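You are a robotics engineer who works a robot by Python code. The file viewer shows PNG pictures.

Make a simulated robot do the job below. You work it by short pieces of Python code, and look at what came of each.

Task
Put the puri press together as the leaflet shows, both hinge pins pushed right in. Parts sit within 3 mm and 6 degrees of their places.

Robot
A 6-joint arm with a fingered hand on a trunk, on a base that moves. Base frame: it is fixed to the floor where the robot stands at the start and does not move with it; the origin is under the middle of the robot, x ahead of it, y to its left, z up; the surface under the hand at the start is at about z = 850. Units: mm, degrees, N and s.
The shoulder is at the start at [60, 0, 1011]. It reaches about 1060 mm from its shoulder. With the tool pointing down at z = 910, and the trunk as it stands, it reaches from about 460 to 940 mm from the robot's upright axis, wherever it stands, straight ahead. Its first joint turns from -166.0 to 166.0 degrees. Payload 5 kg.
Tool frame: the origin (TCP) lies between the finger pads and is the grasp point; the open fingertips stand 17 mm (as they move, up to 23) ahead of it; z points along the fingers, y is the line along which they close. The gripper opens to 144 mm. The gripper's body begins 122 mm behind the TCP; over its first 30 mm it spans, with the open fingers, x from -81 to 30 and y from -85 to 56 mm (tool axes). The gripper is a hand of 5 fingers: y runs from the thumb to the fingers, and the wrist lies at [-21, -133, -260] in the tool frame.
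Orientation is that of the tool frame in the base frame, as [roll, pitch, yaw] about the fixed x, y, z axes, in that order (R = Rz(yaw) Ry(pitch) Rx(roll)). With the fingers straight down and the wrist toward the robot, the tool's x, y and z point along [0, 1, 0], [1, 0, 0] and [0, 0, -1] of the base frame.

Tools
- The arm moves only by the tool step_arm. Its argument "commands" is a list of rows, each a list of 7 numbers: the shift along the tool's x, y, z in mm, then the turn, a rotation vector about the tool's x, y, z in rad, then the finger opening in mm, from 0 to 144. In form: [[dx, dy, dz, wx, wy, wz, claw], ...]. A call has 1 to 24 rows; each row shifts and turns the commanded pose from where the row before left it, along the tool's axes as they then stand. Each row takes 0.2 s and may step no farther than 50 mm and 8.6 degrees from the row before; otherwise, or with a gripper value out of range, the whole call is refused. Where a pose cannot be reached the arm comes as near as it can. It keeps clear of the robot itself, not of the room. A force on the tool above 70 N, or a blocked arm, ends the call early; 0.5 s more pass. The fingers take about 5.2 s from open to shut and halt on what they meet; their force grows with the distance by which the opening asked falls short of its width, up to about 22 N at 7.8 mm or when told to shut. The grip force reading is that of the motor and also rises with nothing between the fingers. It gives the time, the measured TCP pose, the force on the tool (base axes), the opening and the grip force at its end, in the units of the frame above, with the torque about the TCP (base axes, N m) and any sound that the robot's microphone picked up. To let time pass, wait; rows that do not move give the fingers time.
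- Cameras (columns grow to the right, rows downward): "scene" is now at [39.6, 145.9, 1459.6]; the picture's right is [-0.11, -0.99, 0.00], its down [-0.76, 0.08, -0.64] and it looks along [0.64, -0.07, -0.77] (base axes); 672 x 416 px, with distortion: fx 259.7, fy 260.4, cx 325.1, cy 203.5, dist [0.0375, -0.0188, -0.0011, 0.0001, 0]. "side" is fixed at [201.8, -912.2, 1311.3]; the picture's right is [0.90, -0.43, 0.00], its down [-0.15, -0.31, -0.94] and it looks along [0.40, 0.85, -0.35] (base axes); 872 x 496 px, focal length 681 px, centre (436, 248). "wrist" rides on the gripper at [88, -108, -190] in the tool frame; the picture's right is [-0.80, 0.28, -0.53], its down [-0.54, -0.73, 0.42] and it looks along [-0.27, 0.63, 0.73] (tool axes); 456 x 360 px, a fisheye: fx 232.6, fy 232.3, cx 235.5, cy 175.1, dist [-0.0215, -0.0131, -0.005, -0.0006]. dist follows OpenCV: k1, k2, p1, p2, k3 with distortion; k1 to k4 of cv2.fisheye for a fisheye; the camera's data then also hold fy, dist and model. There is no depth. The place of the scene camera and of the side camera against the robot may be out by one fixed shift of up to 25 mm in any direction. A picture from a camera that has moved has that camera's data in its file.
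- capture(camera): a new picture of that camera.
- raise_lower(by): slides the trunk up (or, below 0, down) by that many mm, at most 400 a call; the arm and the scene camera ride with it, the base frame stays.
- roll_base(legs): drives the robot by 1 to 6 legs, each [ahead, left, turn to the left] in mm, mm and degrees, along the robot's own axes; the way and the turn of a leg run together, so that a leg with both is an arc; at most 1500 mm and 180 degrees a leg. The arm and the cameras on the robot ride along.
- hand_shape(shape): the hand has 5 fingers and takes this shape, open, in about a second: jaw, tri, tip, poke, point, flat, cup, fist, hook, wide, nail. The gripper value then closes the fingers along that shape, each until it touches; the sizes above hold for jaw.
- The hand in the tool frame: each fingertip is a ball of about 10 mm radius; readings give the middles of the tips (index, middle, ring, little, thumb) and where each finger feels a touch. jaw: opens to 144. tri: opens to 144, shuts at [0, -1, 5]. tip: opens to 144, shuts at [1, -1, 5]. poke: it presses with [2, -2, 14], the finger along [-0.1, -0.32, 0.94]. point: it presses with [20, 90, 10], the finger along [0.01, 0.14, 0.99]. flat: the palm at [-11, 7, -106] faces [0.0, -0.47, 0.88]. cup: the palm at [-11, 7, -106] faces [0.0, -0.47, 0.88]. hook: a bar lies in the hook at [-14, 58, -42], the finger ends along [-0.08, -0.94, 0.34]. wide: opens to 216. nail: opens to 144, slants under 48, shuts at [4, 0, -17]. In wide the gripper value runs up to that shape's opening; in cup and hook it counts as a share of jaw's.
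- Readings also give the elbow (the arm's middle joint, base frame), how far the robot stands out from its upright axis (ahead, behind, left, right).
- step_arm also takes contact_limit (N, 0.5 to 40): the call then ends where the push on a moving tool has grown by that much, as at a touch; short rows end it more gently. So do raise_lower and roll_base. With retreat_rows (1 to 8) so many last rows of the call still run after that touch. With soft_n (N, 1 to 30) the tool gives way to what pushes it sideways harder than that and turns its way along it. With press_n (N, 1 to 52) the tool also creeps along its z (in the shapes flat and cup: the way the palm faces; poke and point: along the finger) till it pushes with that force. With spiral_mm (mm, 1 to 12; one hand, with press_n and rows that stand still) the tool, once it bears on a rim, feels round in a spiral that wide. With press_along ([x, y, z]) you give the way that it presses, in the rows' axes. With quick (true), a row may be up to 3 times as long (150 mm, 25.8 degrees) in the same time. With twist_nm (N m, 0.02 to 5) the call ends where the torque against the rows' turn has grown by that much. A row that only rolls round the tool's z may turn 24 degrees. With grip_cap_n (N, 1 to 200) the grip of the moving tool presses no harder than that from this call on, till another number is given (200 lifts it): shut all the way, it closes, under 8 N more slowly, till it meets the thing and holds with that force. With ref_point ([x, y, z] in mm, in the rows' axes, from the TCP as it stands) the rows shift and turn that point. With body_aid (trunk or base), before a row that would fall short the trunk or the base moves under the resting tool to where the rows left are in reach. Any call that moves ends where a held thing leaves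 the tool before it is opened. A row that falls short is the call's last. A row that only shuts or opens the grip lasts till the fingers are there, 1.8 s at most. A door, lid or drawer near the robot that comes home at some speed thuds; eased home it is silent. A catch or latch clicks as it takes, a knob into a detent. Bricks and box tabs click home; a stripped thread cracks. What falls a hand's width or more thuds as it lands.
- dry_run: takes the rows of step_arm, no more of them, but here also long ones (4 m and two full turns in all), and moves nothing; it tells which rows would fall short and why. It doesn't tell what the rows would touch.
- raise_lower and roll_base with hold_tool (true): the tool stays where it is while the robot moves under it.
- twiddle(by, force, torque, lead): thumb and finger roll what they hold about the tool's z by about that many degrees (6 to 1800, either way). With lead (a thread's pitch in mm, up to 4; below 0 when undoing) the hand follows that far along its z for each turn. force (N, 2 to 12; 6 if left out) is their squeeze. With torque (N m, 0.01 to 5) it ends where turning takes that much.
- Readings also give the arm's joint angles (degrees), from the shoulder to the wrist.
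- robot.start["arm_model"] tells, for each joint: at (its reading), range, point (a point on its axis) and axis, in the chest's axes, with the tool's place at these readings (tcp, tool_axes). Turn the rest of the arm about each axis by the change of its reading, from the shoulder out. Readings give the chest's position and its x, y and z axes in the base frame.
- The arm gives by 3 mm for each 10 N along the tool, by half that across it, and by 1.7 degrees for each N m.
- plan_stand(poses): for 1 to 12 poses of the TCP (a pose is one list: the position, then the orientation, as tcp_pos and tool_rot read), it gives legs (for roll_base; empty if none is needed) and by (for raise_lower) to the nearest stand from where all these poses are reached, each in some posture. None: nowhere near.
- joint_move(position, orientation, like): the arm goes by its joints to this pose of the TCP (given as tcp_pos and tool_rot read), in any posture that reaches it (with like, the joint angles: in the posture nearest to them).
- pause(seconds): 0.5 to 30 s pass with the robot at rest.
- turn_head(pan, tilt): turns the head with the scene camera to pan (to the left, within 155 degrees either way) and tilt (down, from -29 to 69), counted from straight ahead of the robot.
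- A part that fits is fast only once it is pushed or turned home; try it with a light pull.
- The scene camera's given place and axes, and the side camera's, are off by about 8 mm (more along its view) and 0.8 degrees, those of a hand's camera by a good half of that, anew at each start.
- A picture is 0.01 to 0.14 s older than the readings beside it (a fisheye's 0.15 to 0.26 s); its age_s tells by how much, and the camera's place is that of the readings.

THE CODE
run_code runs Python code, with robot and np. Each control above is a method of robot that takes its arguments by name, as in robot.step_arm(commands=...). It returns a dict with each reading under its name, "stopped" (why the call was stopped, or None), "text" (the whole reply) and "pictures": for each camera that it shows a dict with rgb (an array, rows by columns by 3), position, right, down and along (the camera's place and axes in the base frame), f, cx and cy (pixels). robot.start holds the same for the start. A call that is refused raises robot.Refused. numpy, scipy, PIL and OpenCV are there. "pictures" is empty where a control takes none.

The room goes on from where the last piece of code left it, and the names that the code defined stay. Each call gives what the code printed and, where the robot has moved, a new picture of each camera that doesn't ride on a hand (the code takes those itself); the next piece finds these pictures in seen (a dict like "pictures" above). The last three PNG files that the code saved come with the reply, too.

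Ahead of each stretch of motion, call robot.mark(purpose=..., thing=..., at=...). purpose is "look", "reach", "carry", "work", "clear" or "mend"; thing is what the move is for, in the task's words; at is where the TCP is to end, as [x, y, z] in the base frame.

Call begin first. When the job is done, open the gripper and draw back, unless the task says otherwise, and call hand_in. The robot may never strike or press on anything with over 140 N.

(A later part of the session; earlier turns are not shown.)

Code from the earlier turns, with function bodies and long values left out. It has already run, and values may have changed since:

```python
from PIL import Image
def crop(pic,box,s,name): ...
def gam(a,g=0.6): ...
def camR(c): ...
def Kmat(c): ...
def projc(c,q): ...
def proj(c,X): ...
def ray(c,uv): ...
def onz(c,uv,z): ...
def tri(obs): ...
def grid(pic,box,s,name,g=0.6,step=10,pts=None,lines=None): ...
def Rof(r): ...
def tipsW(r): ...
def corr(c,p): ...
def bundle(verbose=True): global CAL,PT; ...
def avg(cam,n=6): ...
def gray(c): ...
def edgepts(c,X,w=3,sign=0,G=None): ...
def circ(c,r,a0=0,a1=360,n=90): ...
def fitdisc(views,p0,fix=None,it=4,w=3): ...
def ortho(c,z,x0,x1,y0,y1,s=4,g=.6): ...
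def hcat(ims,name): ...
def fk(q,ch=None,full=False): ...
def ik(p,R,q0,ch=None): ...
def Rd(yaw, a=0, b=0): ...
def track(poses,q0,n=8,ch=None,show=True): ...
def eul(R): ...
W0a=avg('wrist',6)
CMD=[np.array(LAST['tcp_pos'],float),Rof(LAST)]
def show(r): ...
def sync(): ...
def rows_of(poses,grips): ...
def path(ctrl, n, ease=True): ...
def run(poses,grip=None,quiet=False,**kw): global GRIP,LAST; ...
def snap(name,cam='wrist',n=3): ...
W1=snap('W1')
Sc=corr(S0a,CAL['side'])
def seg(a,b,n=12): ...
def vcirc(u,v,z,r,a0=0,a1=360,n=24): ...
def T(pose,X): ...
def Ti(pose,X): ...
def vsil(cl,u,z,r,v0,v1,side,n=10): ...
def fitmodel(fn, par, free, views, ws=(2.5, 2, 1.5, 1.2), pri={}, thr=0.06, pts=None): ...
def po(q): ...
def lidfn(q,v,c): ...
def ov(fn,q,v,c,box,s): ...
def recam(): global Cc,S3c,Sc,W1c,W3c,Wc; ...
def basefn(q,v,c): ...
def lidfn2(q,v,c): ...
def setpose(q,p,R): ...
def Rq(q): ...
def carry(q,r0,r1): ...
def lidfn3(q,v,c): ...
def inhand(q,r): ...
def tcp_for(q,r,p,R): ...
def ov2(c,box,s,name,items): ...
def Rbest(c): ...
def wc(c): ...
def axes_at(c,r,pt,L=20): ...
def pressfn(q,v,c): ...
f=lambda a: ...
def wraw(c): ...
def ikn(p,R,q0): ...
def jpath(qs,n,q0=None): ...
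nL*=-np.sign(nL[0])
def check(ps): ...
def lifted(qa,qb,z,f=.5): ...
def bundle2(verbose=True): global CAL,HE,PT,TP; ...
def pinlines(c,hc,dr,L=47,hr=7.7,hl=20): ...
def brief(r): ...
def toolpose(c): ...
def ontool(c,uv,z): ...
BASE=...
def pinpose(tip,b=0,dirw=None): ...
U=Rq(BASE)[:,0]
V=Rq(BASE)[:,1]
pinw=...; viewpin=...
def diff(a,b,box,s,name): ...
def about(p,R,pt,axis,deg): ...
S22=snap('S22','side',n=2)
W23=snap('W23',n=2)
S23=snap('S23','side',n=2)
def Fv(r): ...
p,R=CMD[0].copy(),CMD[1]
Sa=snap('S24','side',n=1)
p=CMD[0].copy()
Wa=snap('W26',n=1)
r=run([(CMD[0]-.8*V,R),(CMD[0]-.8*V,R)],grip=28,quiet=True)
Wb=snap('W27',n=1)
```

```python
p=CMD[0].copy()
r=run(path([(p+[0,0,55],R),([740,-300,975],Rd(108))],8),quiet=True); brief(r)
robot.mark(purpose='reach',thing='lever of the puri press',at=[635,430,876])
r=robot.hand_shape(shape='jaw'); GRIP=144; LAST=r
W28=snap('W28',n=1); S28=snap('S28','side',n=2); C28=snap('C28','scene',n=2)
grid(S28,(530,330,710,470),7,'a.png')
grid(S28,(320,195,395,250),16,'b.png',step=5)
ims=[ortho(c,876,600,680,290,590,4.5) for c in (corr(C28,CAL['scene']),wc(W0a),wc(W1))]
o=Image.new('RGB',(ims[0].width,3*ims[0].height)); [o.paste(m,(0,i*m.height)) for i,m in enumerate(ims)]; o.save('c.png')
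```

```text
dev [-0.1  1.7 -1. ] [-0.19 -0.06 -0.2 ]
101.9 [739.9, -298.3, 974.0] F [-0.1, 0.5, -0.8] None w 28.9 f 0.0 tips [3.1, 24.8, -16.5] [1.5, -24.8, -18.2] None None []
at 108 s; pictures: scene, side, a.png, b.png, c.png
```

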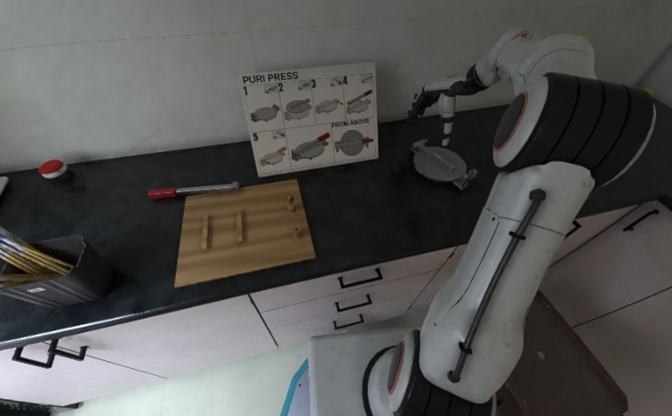

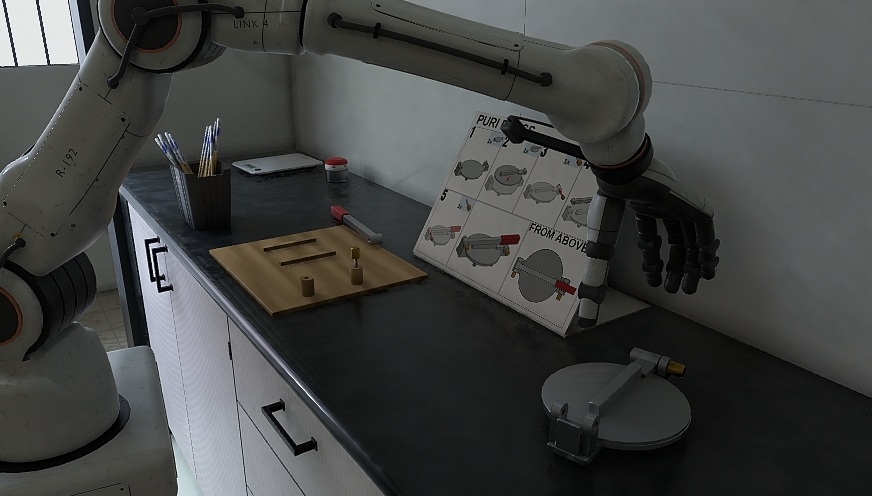

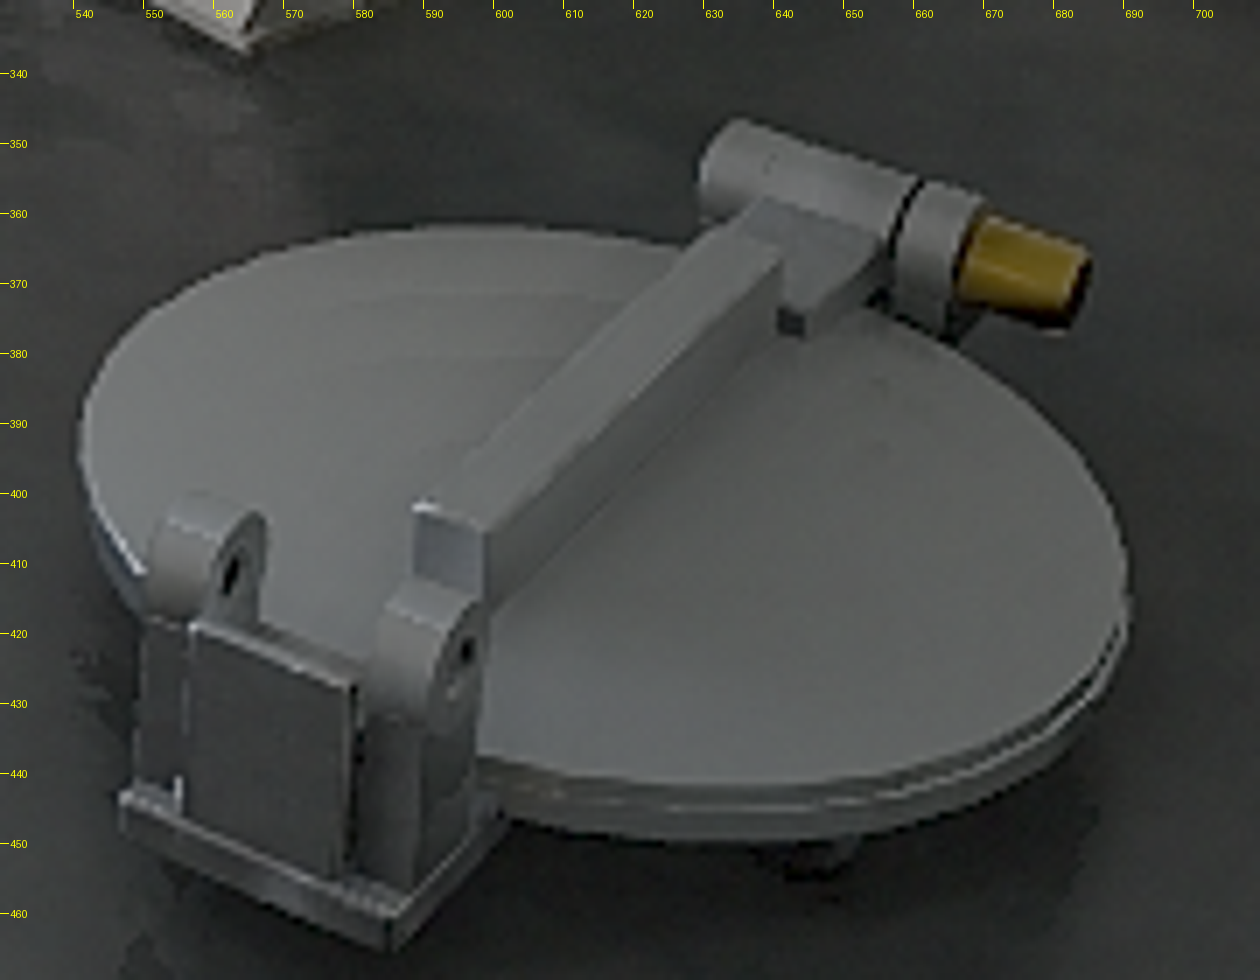

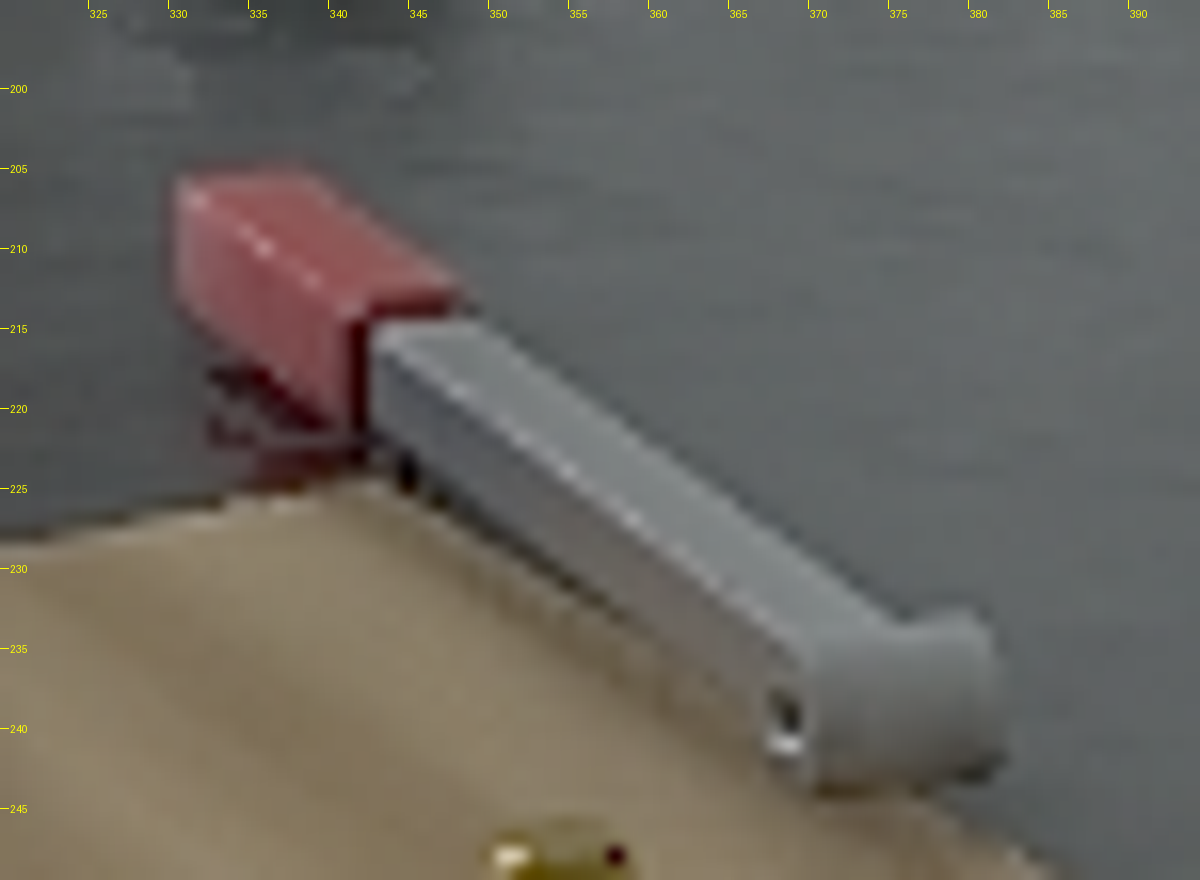

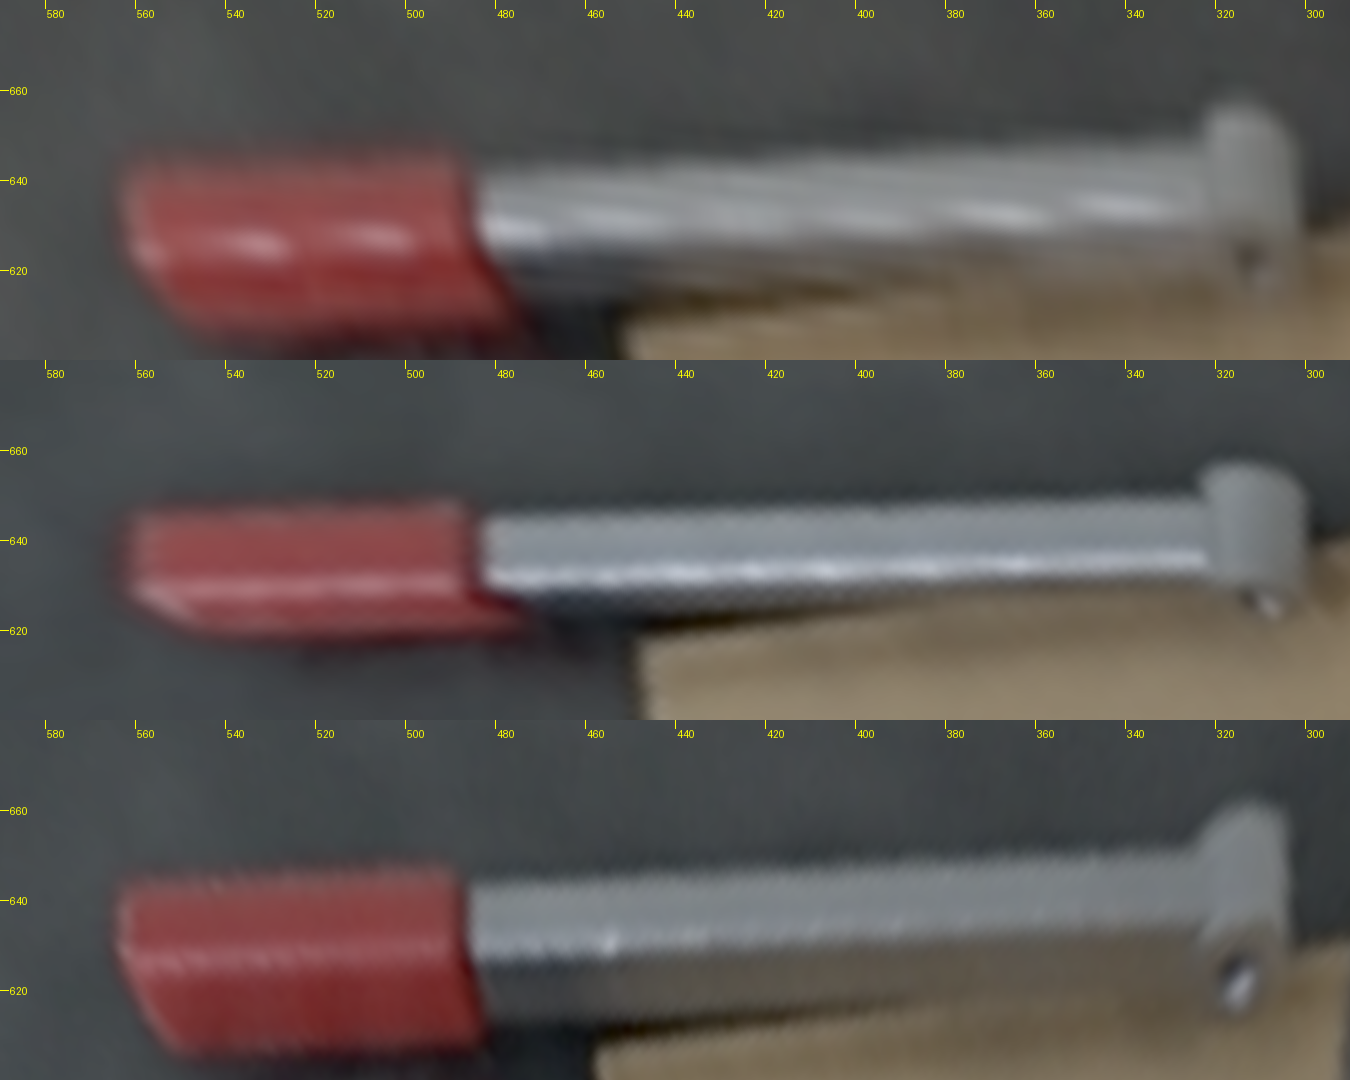

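```python
ps=path([([590,-170,1000],Rd(103)),([560,250,1000],Rd(95)),([638,448,985],Rd(91.8)),([639,448,915],Rd(91.8))],24)
print(min((((np.array([[9,103,10],[-61,100,-20],[-80,70,-100]])@R_.T+p_)-PT['BL'])@nL).min() for p_,R_ in ps if -260<p_[1]<330))
t=robot.dry_run(commands=rows_of(ps,[34]*24))['text']; print(t)
if t.startswith('every'):
    r=run(ps,grip=34,grip_cap_n=12,quiet=True); brief(r)
    W29=snap('W29',n=2); S29=snap('S29','side',n=2)
    grid(wc(W29),(80,110,380,330),4.5,'a.png',pts=proj(wc(W29),tipsW(r)))
    grid(S29,(310,165,410,255),11,'b.png',pts=proj(Sc,tipsW(r)))
    ortho(wc(W29),875,600,680,290,590,4.5).save('c.png')
```

```text
31.402071034763736
every row is in reach
fingertips at the last pose, as now bent (base frame): [[722.0, 461.0, 907.0], [723.0, 436.0, 906.0], [725.0, 413.0, 911.0], [722.0, 391.0, 939.0], [558.0, 447.0, 908.0]]
dev [ 0.5  0.5 -3.9] [-0.2  -0.01  0.  ]
116.2 [639.5, 448.5, 911.1] F [0.1, 0.5, -0.7] None w 34.0 f 0.1 tips [8.6, 27.0, 6.4] [-0.2, -28.4, 4.6] None None []
at 116 s; pictures: scene, side, a.png, b.png, c.png
```

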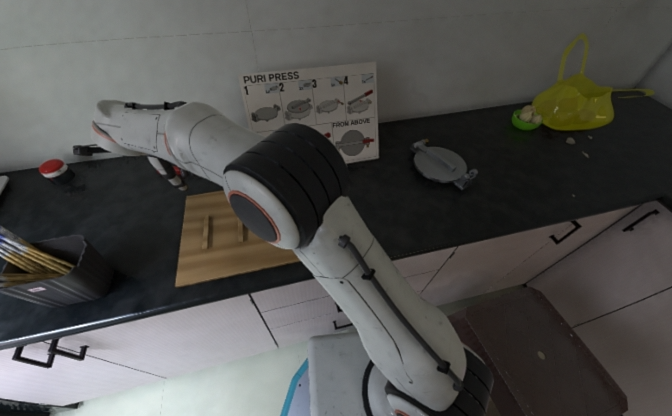

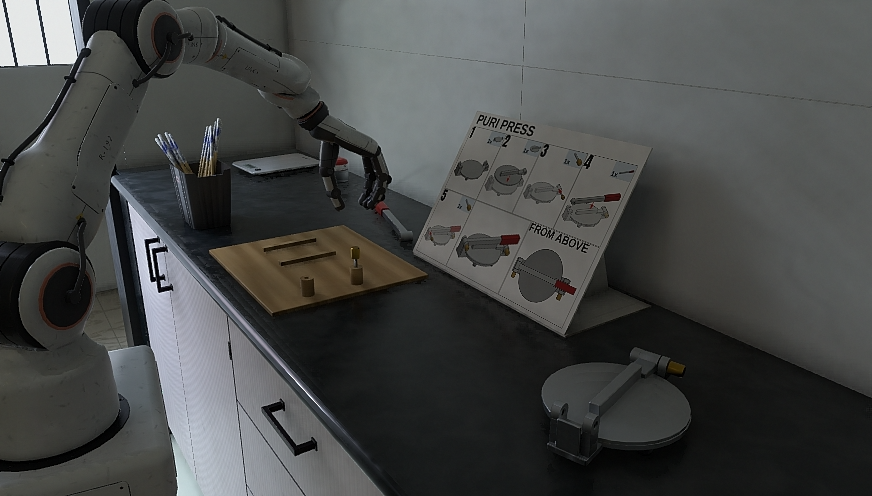

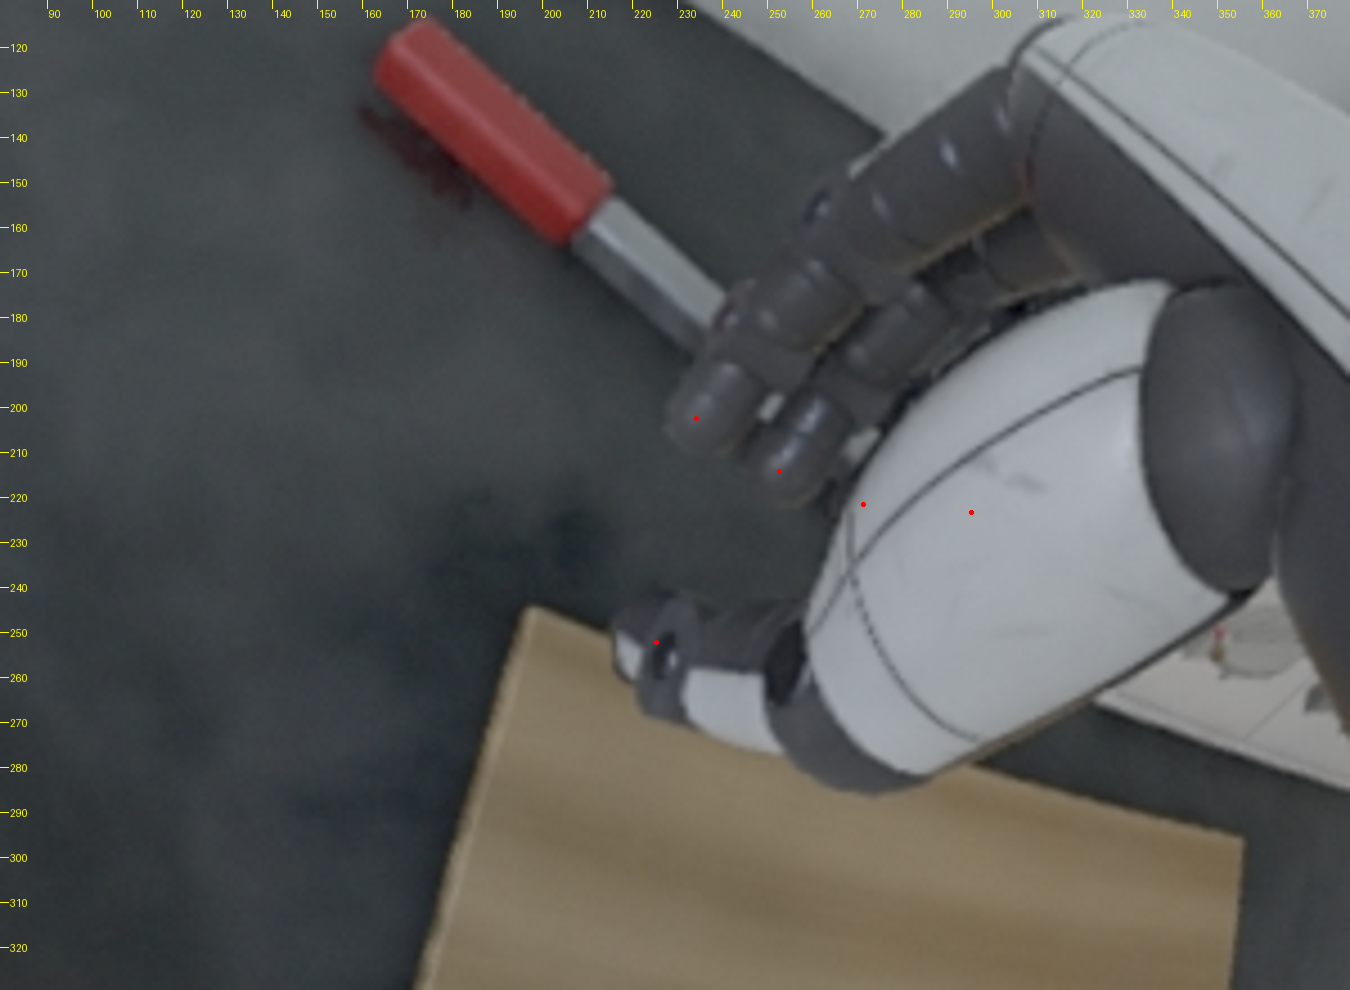

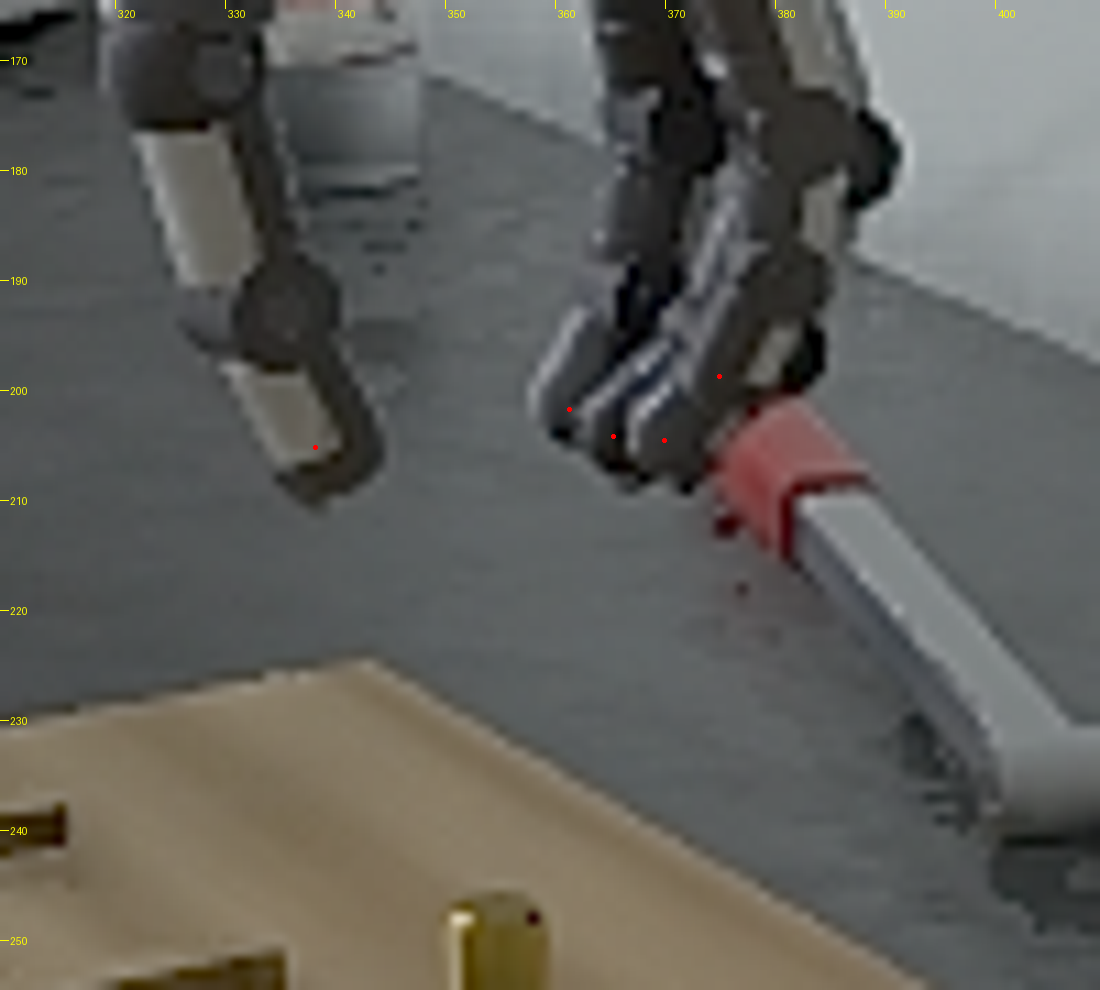

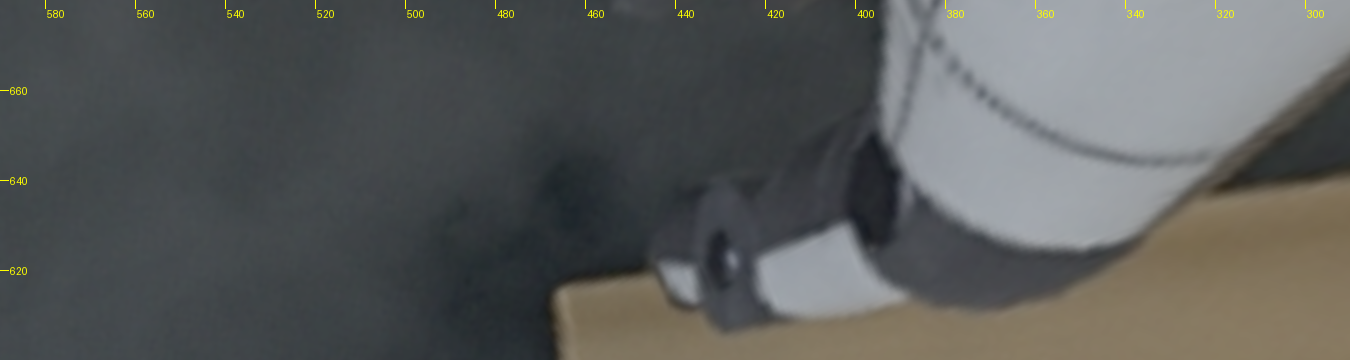

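```python
print(r['text'])
S29b=snap('S29b','side',n=2); print(np.abs(S29b['rgb']-S29['rgb']).max())
c=wc(W29)
grid(S29b,(360,190,430,255),16,'a.png',step=5)
ortho(c,871,660,770,380,610,6).save('b.png')
diff(S29b,S28,(150,100,700,470),2.5,'c.png')
print('knuckle',onz(Sc,(406,235.8),860.5))
print('handle near top corners',tri([(Sc,(380.5,208.5)),(c,(210,156.5))]),tri([(Sc,(388.3,207.3)),(c,(215.5,150.5))]))
```

```text
time: 116.2
tcp_pos: [639.5, 448.5, 911.1]
tool_rot: [180.0, 0.2, 91.8]
ft_force: [0.1, 0.5, -0.7]
moment: [0.05, 0.01, 0.03]
grip_width: 34.0
grip_force: 0.1
shape: jaw
fingertips: [[8.6, 27.0, 6.4], [-16.3, 26.4, 5.4], [-39.1, 27.8, 0.5], [-59.7, 31.0, -16.9], [-0.2, -28.4, 4.6]]
joint angles: [-49.0, 37.2, 0.0, 71.7, -51.1, 58.3, 49.9]
elbow: [243.3, 123.3, 1270.2]
joints allow a turn about the tool's z of: [40.0, -110.0]
trunk travel left (down, up): [-420.0, 170.0]
robot x, y, heading: [23.1, -67.2, -0.2]
stands out: [700.0, 319.0, 615.0, 319.0]
chest position: [23.3, -62.1, 1010.5]
chest axes: [[1.0, 0.0, -0.001], [0.0, 1.0, -0.0019], [0.001, 0.0019, 1.0]]
head pan, tilt: [-6.1, 50.2]
4.0
knuckle [714.67 327.54 860.5 ]
handle near top corners (array([726.8 , 499.89, 870.88]), [array([ 0.22, -0.22]), array([-0.35,  0.41])]) (array([743.43, 497.34, 870.99]), [array([-0.33,  0.35]), array([ 0.53, -0.63])])
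at 116 s; pictures: a.png, b.png, c.png
```

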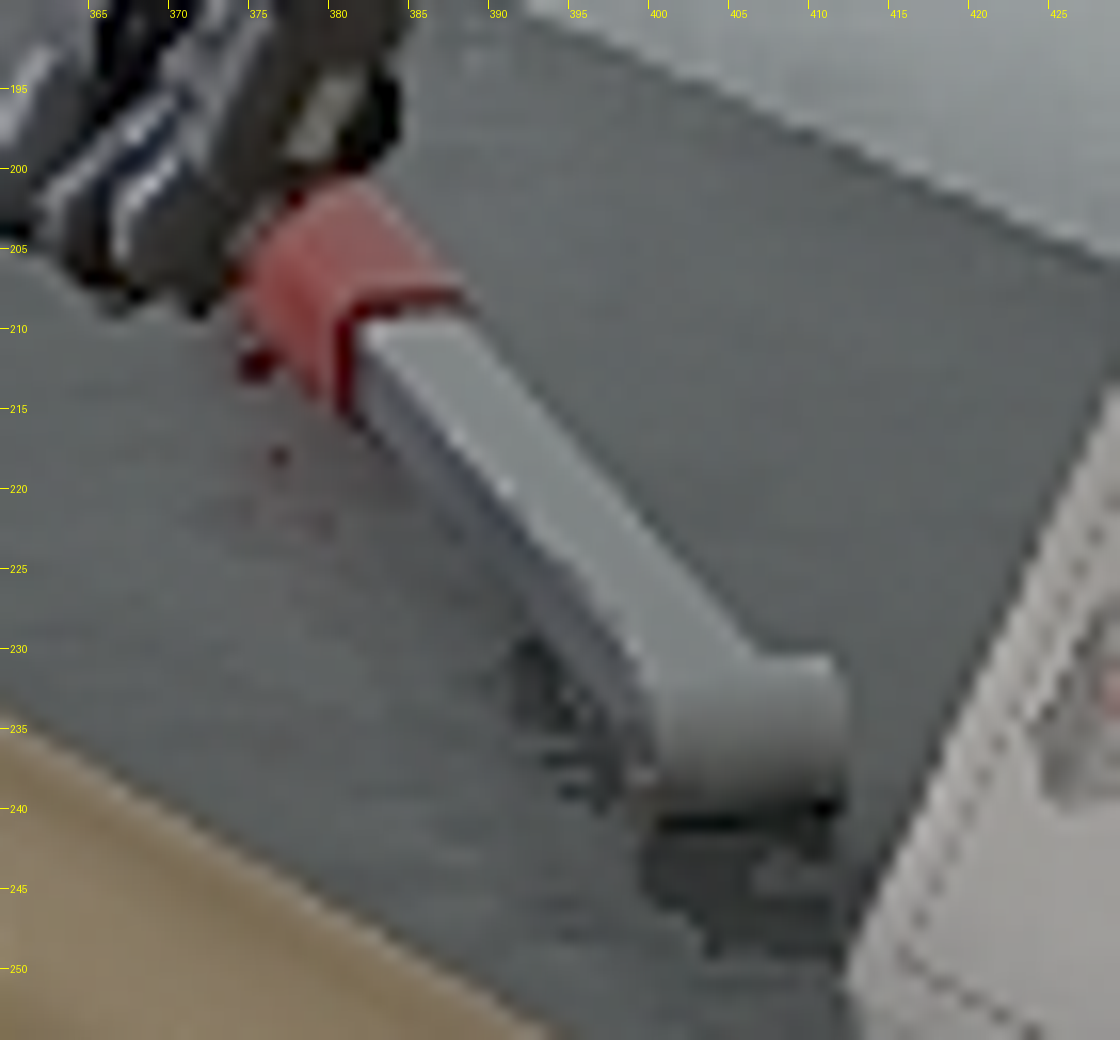

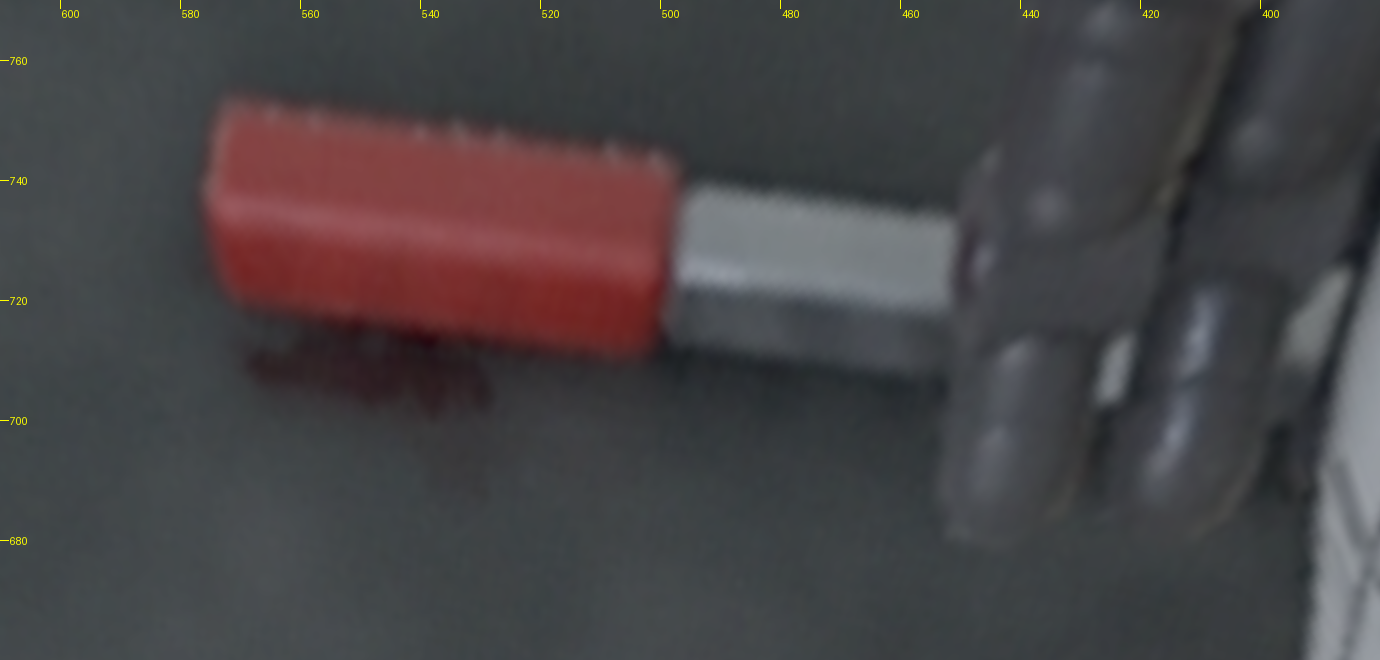

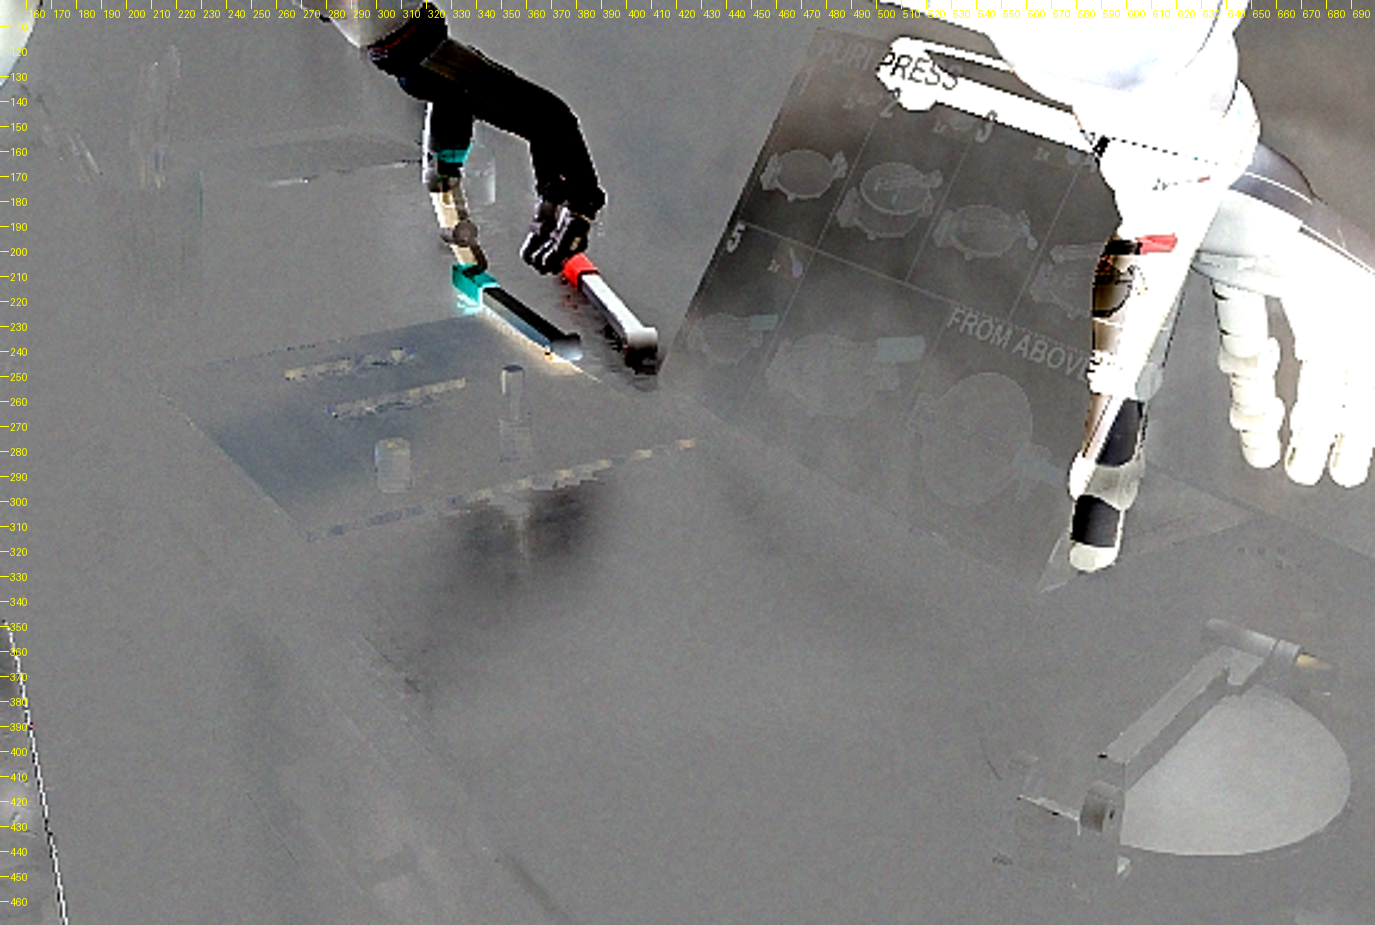

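```python
robot.mark(purpose='reach',thing='lever of the puri press',at=[731,459.5,868])
R=Rd(83.1); g=np.array([731,459.3,0])
ps=path([(g+[-8,-1,925],R),(g+[0,0,896],R)],8)
t=robot.dry_run(commands=rows_of(ps+[(g+[0,0,866],R)],[34]*9))['text']; print(t)
if t.startswith('every'):
    r=run(ps,grip=34,quiet=True); brief(r)
    W30=snap('W30',n=2); S30=snap('S30','side',n=2)
def box(u0,u1,w,h): return [seg([u0,s*w,t*h],[u1,s*w,t*h]) for s in(1,-1) for t in(1,-1)]+[np.array([[u,w,h],[u,-w,h],[u,-w,-h],[u,w,-h],[u,w,h]]) for u in(u0,u1)]
def levfn(q,v,c):
    P_=po(q); cl=Ti(P_,c['position'])[0]; bw,bh,hw,hh,h0,h1,kr,kw=[q[k] for k in('bw','bh','hw','hh','h0','h1','kr','kw')]
    hand=[seg([h0+5,-hw,hh],[h1-5,-hw,hh],20),seg([h0+5,hw,-hh],[h1-5,hw,-hh],20),seg([h1,-6,hh],[h1,6,hh],8)]
    if v=='all': L=box(9,h0,bw,bh)+box(h0,h1,hw,hh)+[vcirc(0,s*kw,0,r_) for s in(1,-1) for r_ in(kr,3.3)]
    return [T(P_,X) for X in L]
LEV=dict(x=714.7,y=327.5,z=860.5,rx=0,ry=-.1,rz=83.1,bw=7,bh=8,hw=9,hh=10,h0=172.5,h1=248.5,kr=9.5,kw=12.4)
ov2(wc(W30),(100,110,360,310),5.3,'a.png',[(levfn,LEV,'all')]); ov2(corr(S30,CAL['side']),(350,175,430,250),14,'b.png',[(levfn,LEV,'all')])
print(Ti(po(LEV),tipsW(r)))
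```

```text
every row is in reach
fingertips at the last pose, as now bent (base frame): [[761.0, 465.0, 856.0], [758.0, 441.0, 858.0], [756.0, 418.0, 863.0], [756.0, 397.0, 880.0], [705.0, 464.0, 858.0]]
dev [ 2.7  1.6 -2.6] [-0.12 -0.19  0.2 ]
118.2 [733.7, 460.9, 893.4] F [-0.1, -0.7, 0.2] None w 34.0 f 0.0 tips [8.6, 27.0, 6.4] [-0.2, -28.4, 4.6] None None []
[[143.45 -29.83  26.33]
 [118.55 -29.31  27.41]
 [ 95.77 -30.77  32.4 ]
 [ 75.24 -33.99  49.88]
 [134.46  25.55  27.97]]
at 118 s; pictures: scene, side, a.png, b.png
```

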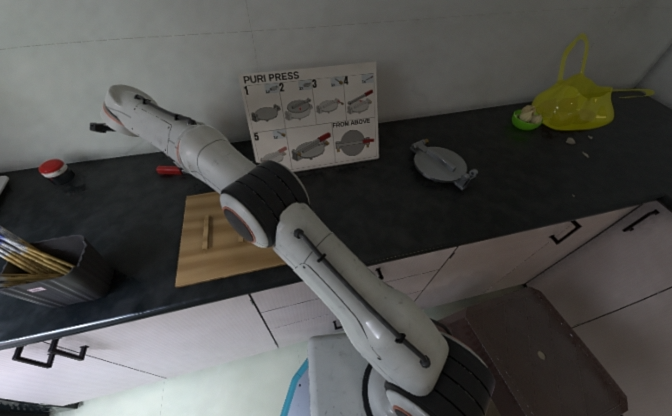

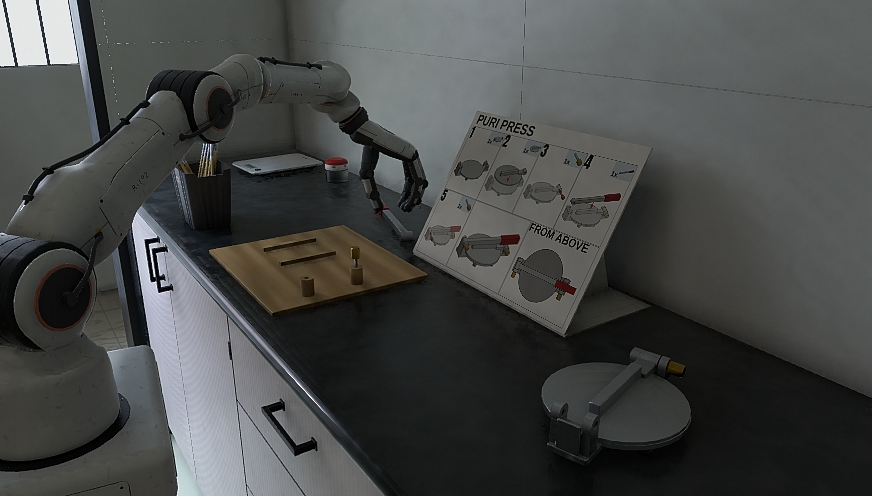

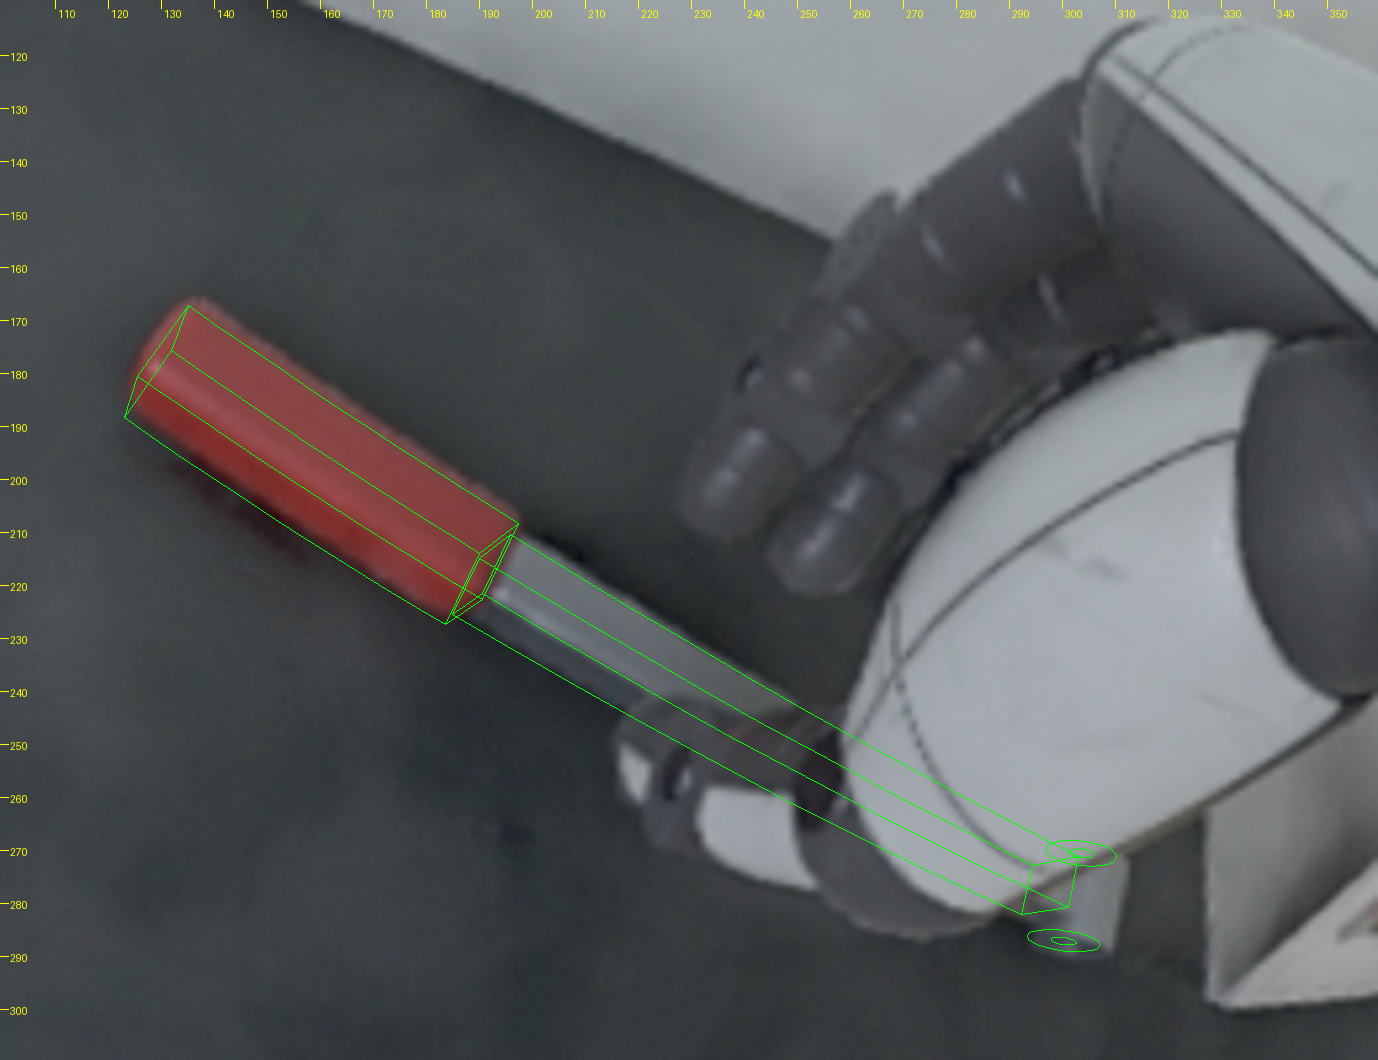

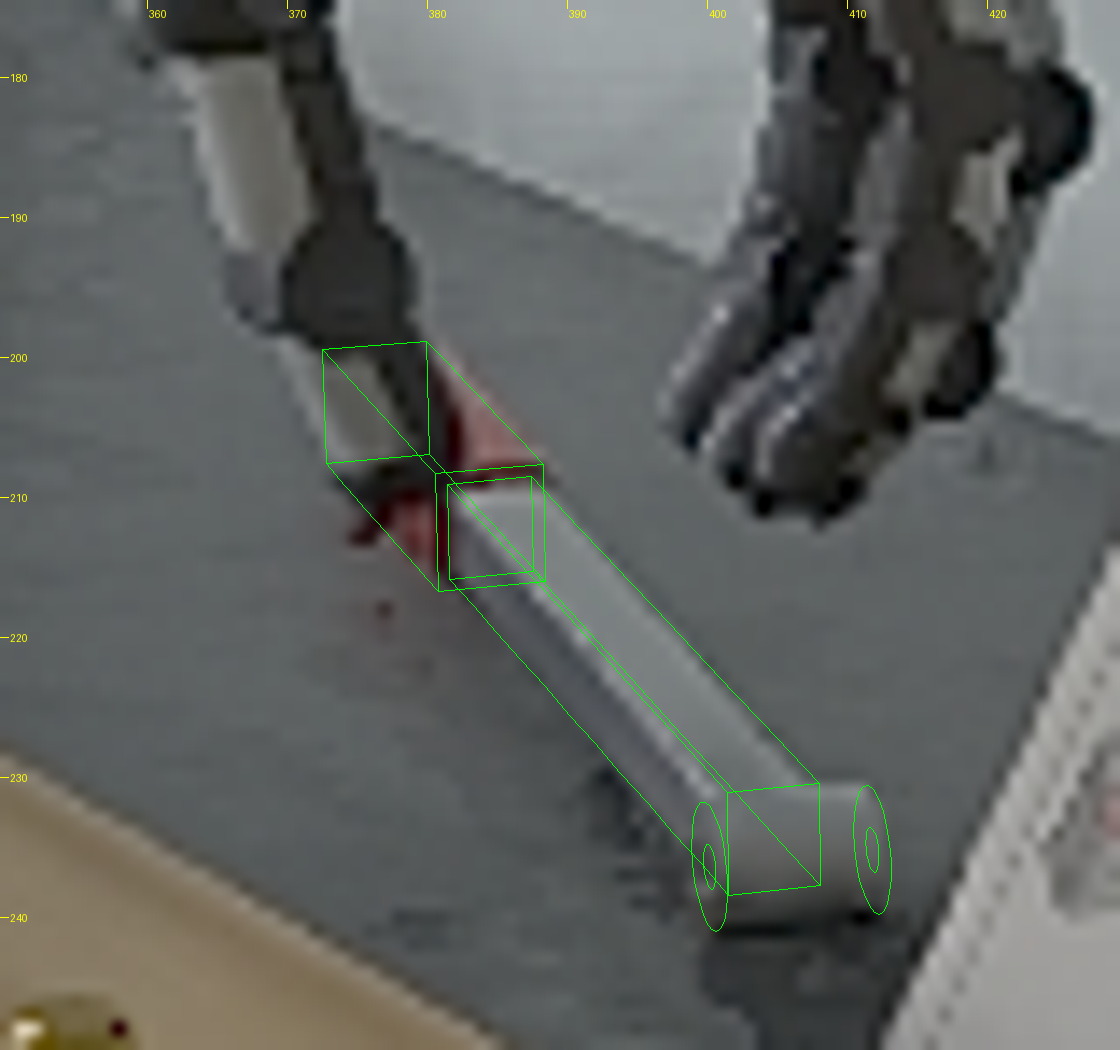

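```python
R=CMD[1]; p=CMD[0]+[-1.3,0,-24]
r=run(path([(p,R)],6),grip=28,contact_limit=3,quiet=True); brief(r)
r=run([(CMD[0],CMD[1])]*3,grip=0,grip_cap_n=12,quiet=True); brief(r)
W31=snap('W31',n=2)
robot.mark(purpose='carry',thing='lever onto the puri press',at=[718,-342,913])
if r['grip_width']>8 and r['grip_force']>8:
    r=run(path([(CMD[0]+[0,0,18],CMD[1]),(CMD[0]+[-12,-2,32],CMD[1])],5)); 
W32=snap('W32',n=2)
hcat([grid(w,(115,140,345,300),3.2,None) for w in (W31,W32)],'a.png')
```

```text
dev [ 1.2  2.1 -5. ] [-0.12 -0.19  0.2 ]
119.7 [730.9, 461.4, 867.0] F [-1.2, -0.4, 0.6] None w 28.1 f 0.0 tips [7.8, 23.4, 5.6] [0.4, -26.3, 4.8] None None []
dev [ 1.2  2.2 -4.7] [-0.13 -0.29  0.3 ]
121.5 [730.9, 461.5, 867.3] F [0.3, 1.4, -0.4] [0.03, -0.02, 0.09] w 10.9 f 12.3 tips [8.1, 13.9, 5.7] [1.3, -19.0, 4.4] [[8.8, 5.4, 5.0], [-14.9, 4.0, 5.7], [-38.3, 2.1, 0.7], None, [0.0, -11.4, 3.6]] None []
dev [ 2.3  1.9 -3. ] [-0.04 -0.3   0.2 ]
time: 122.8
tcp_pos: [720.0, 459.2, 901.0]
tool_rot: [179.7, 0.0, 83.3]
ft_force: [-1.0, 0.3, -1.9]
moment: [-0.02, 0.01, 0.01]
grip_width: 10.1
grip_force: 12.0
shape: jaw
fingertips: [[8.1, 13.9, 5.7], [-15.3, 12.0, 4.7], [-38.9, 9.7, 0.7], [-60.8, 9.8, -17.4], [1.3, -19.0, 4.4]]
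touch: [[9.4, 6.9, 5.4], [-15.9, 3.8, 5.5], [-37.9, 1.7, 1.1], -, [-0.5, -10.8, 4.3]]
joint angles: [-45.8, 53.3, 0.0, 45.9, -53.2, 71.1, 44.6]
elbow: [295.9, 156.7, 1191.9]
joints allow a turn about the tool's z of: [10.0, -90.0]
trunk travel left (down, up): [-420.0, 170.0]
robot x, y, heading: [23.1, -67.2, -0.2]
stands out: [767.0, 319.0, 643.0, 319.0]
chest position: [23.6, -62.0, 1010.5]
chest axes: [[1.0, -0.0001, -0.0013], [0.0001, 1.0, -0.002], [0.0013, 0.002, 1.0]]
head pan, tilt: [-6.1, 50.2]
at 123 s; pictures: scene, side, a.png
```

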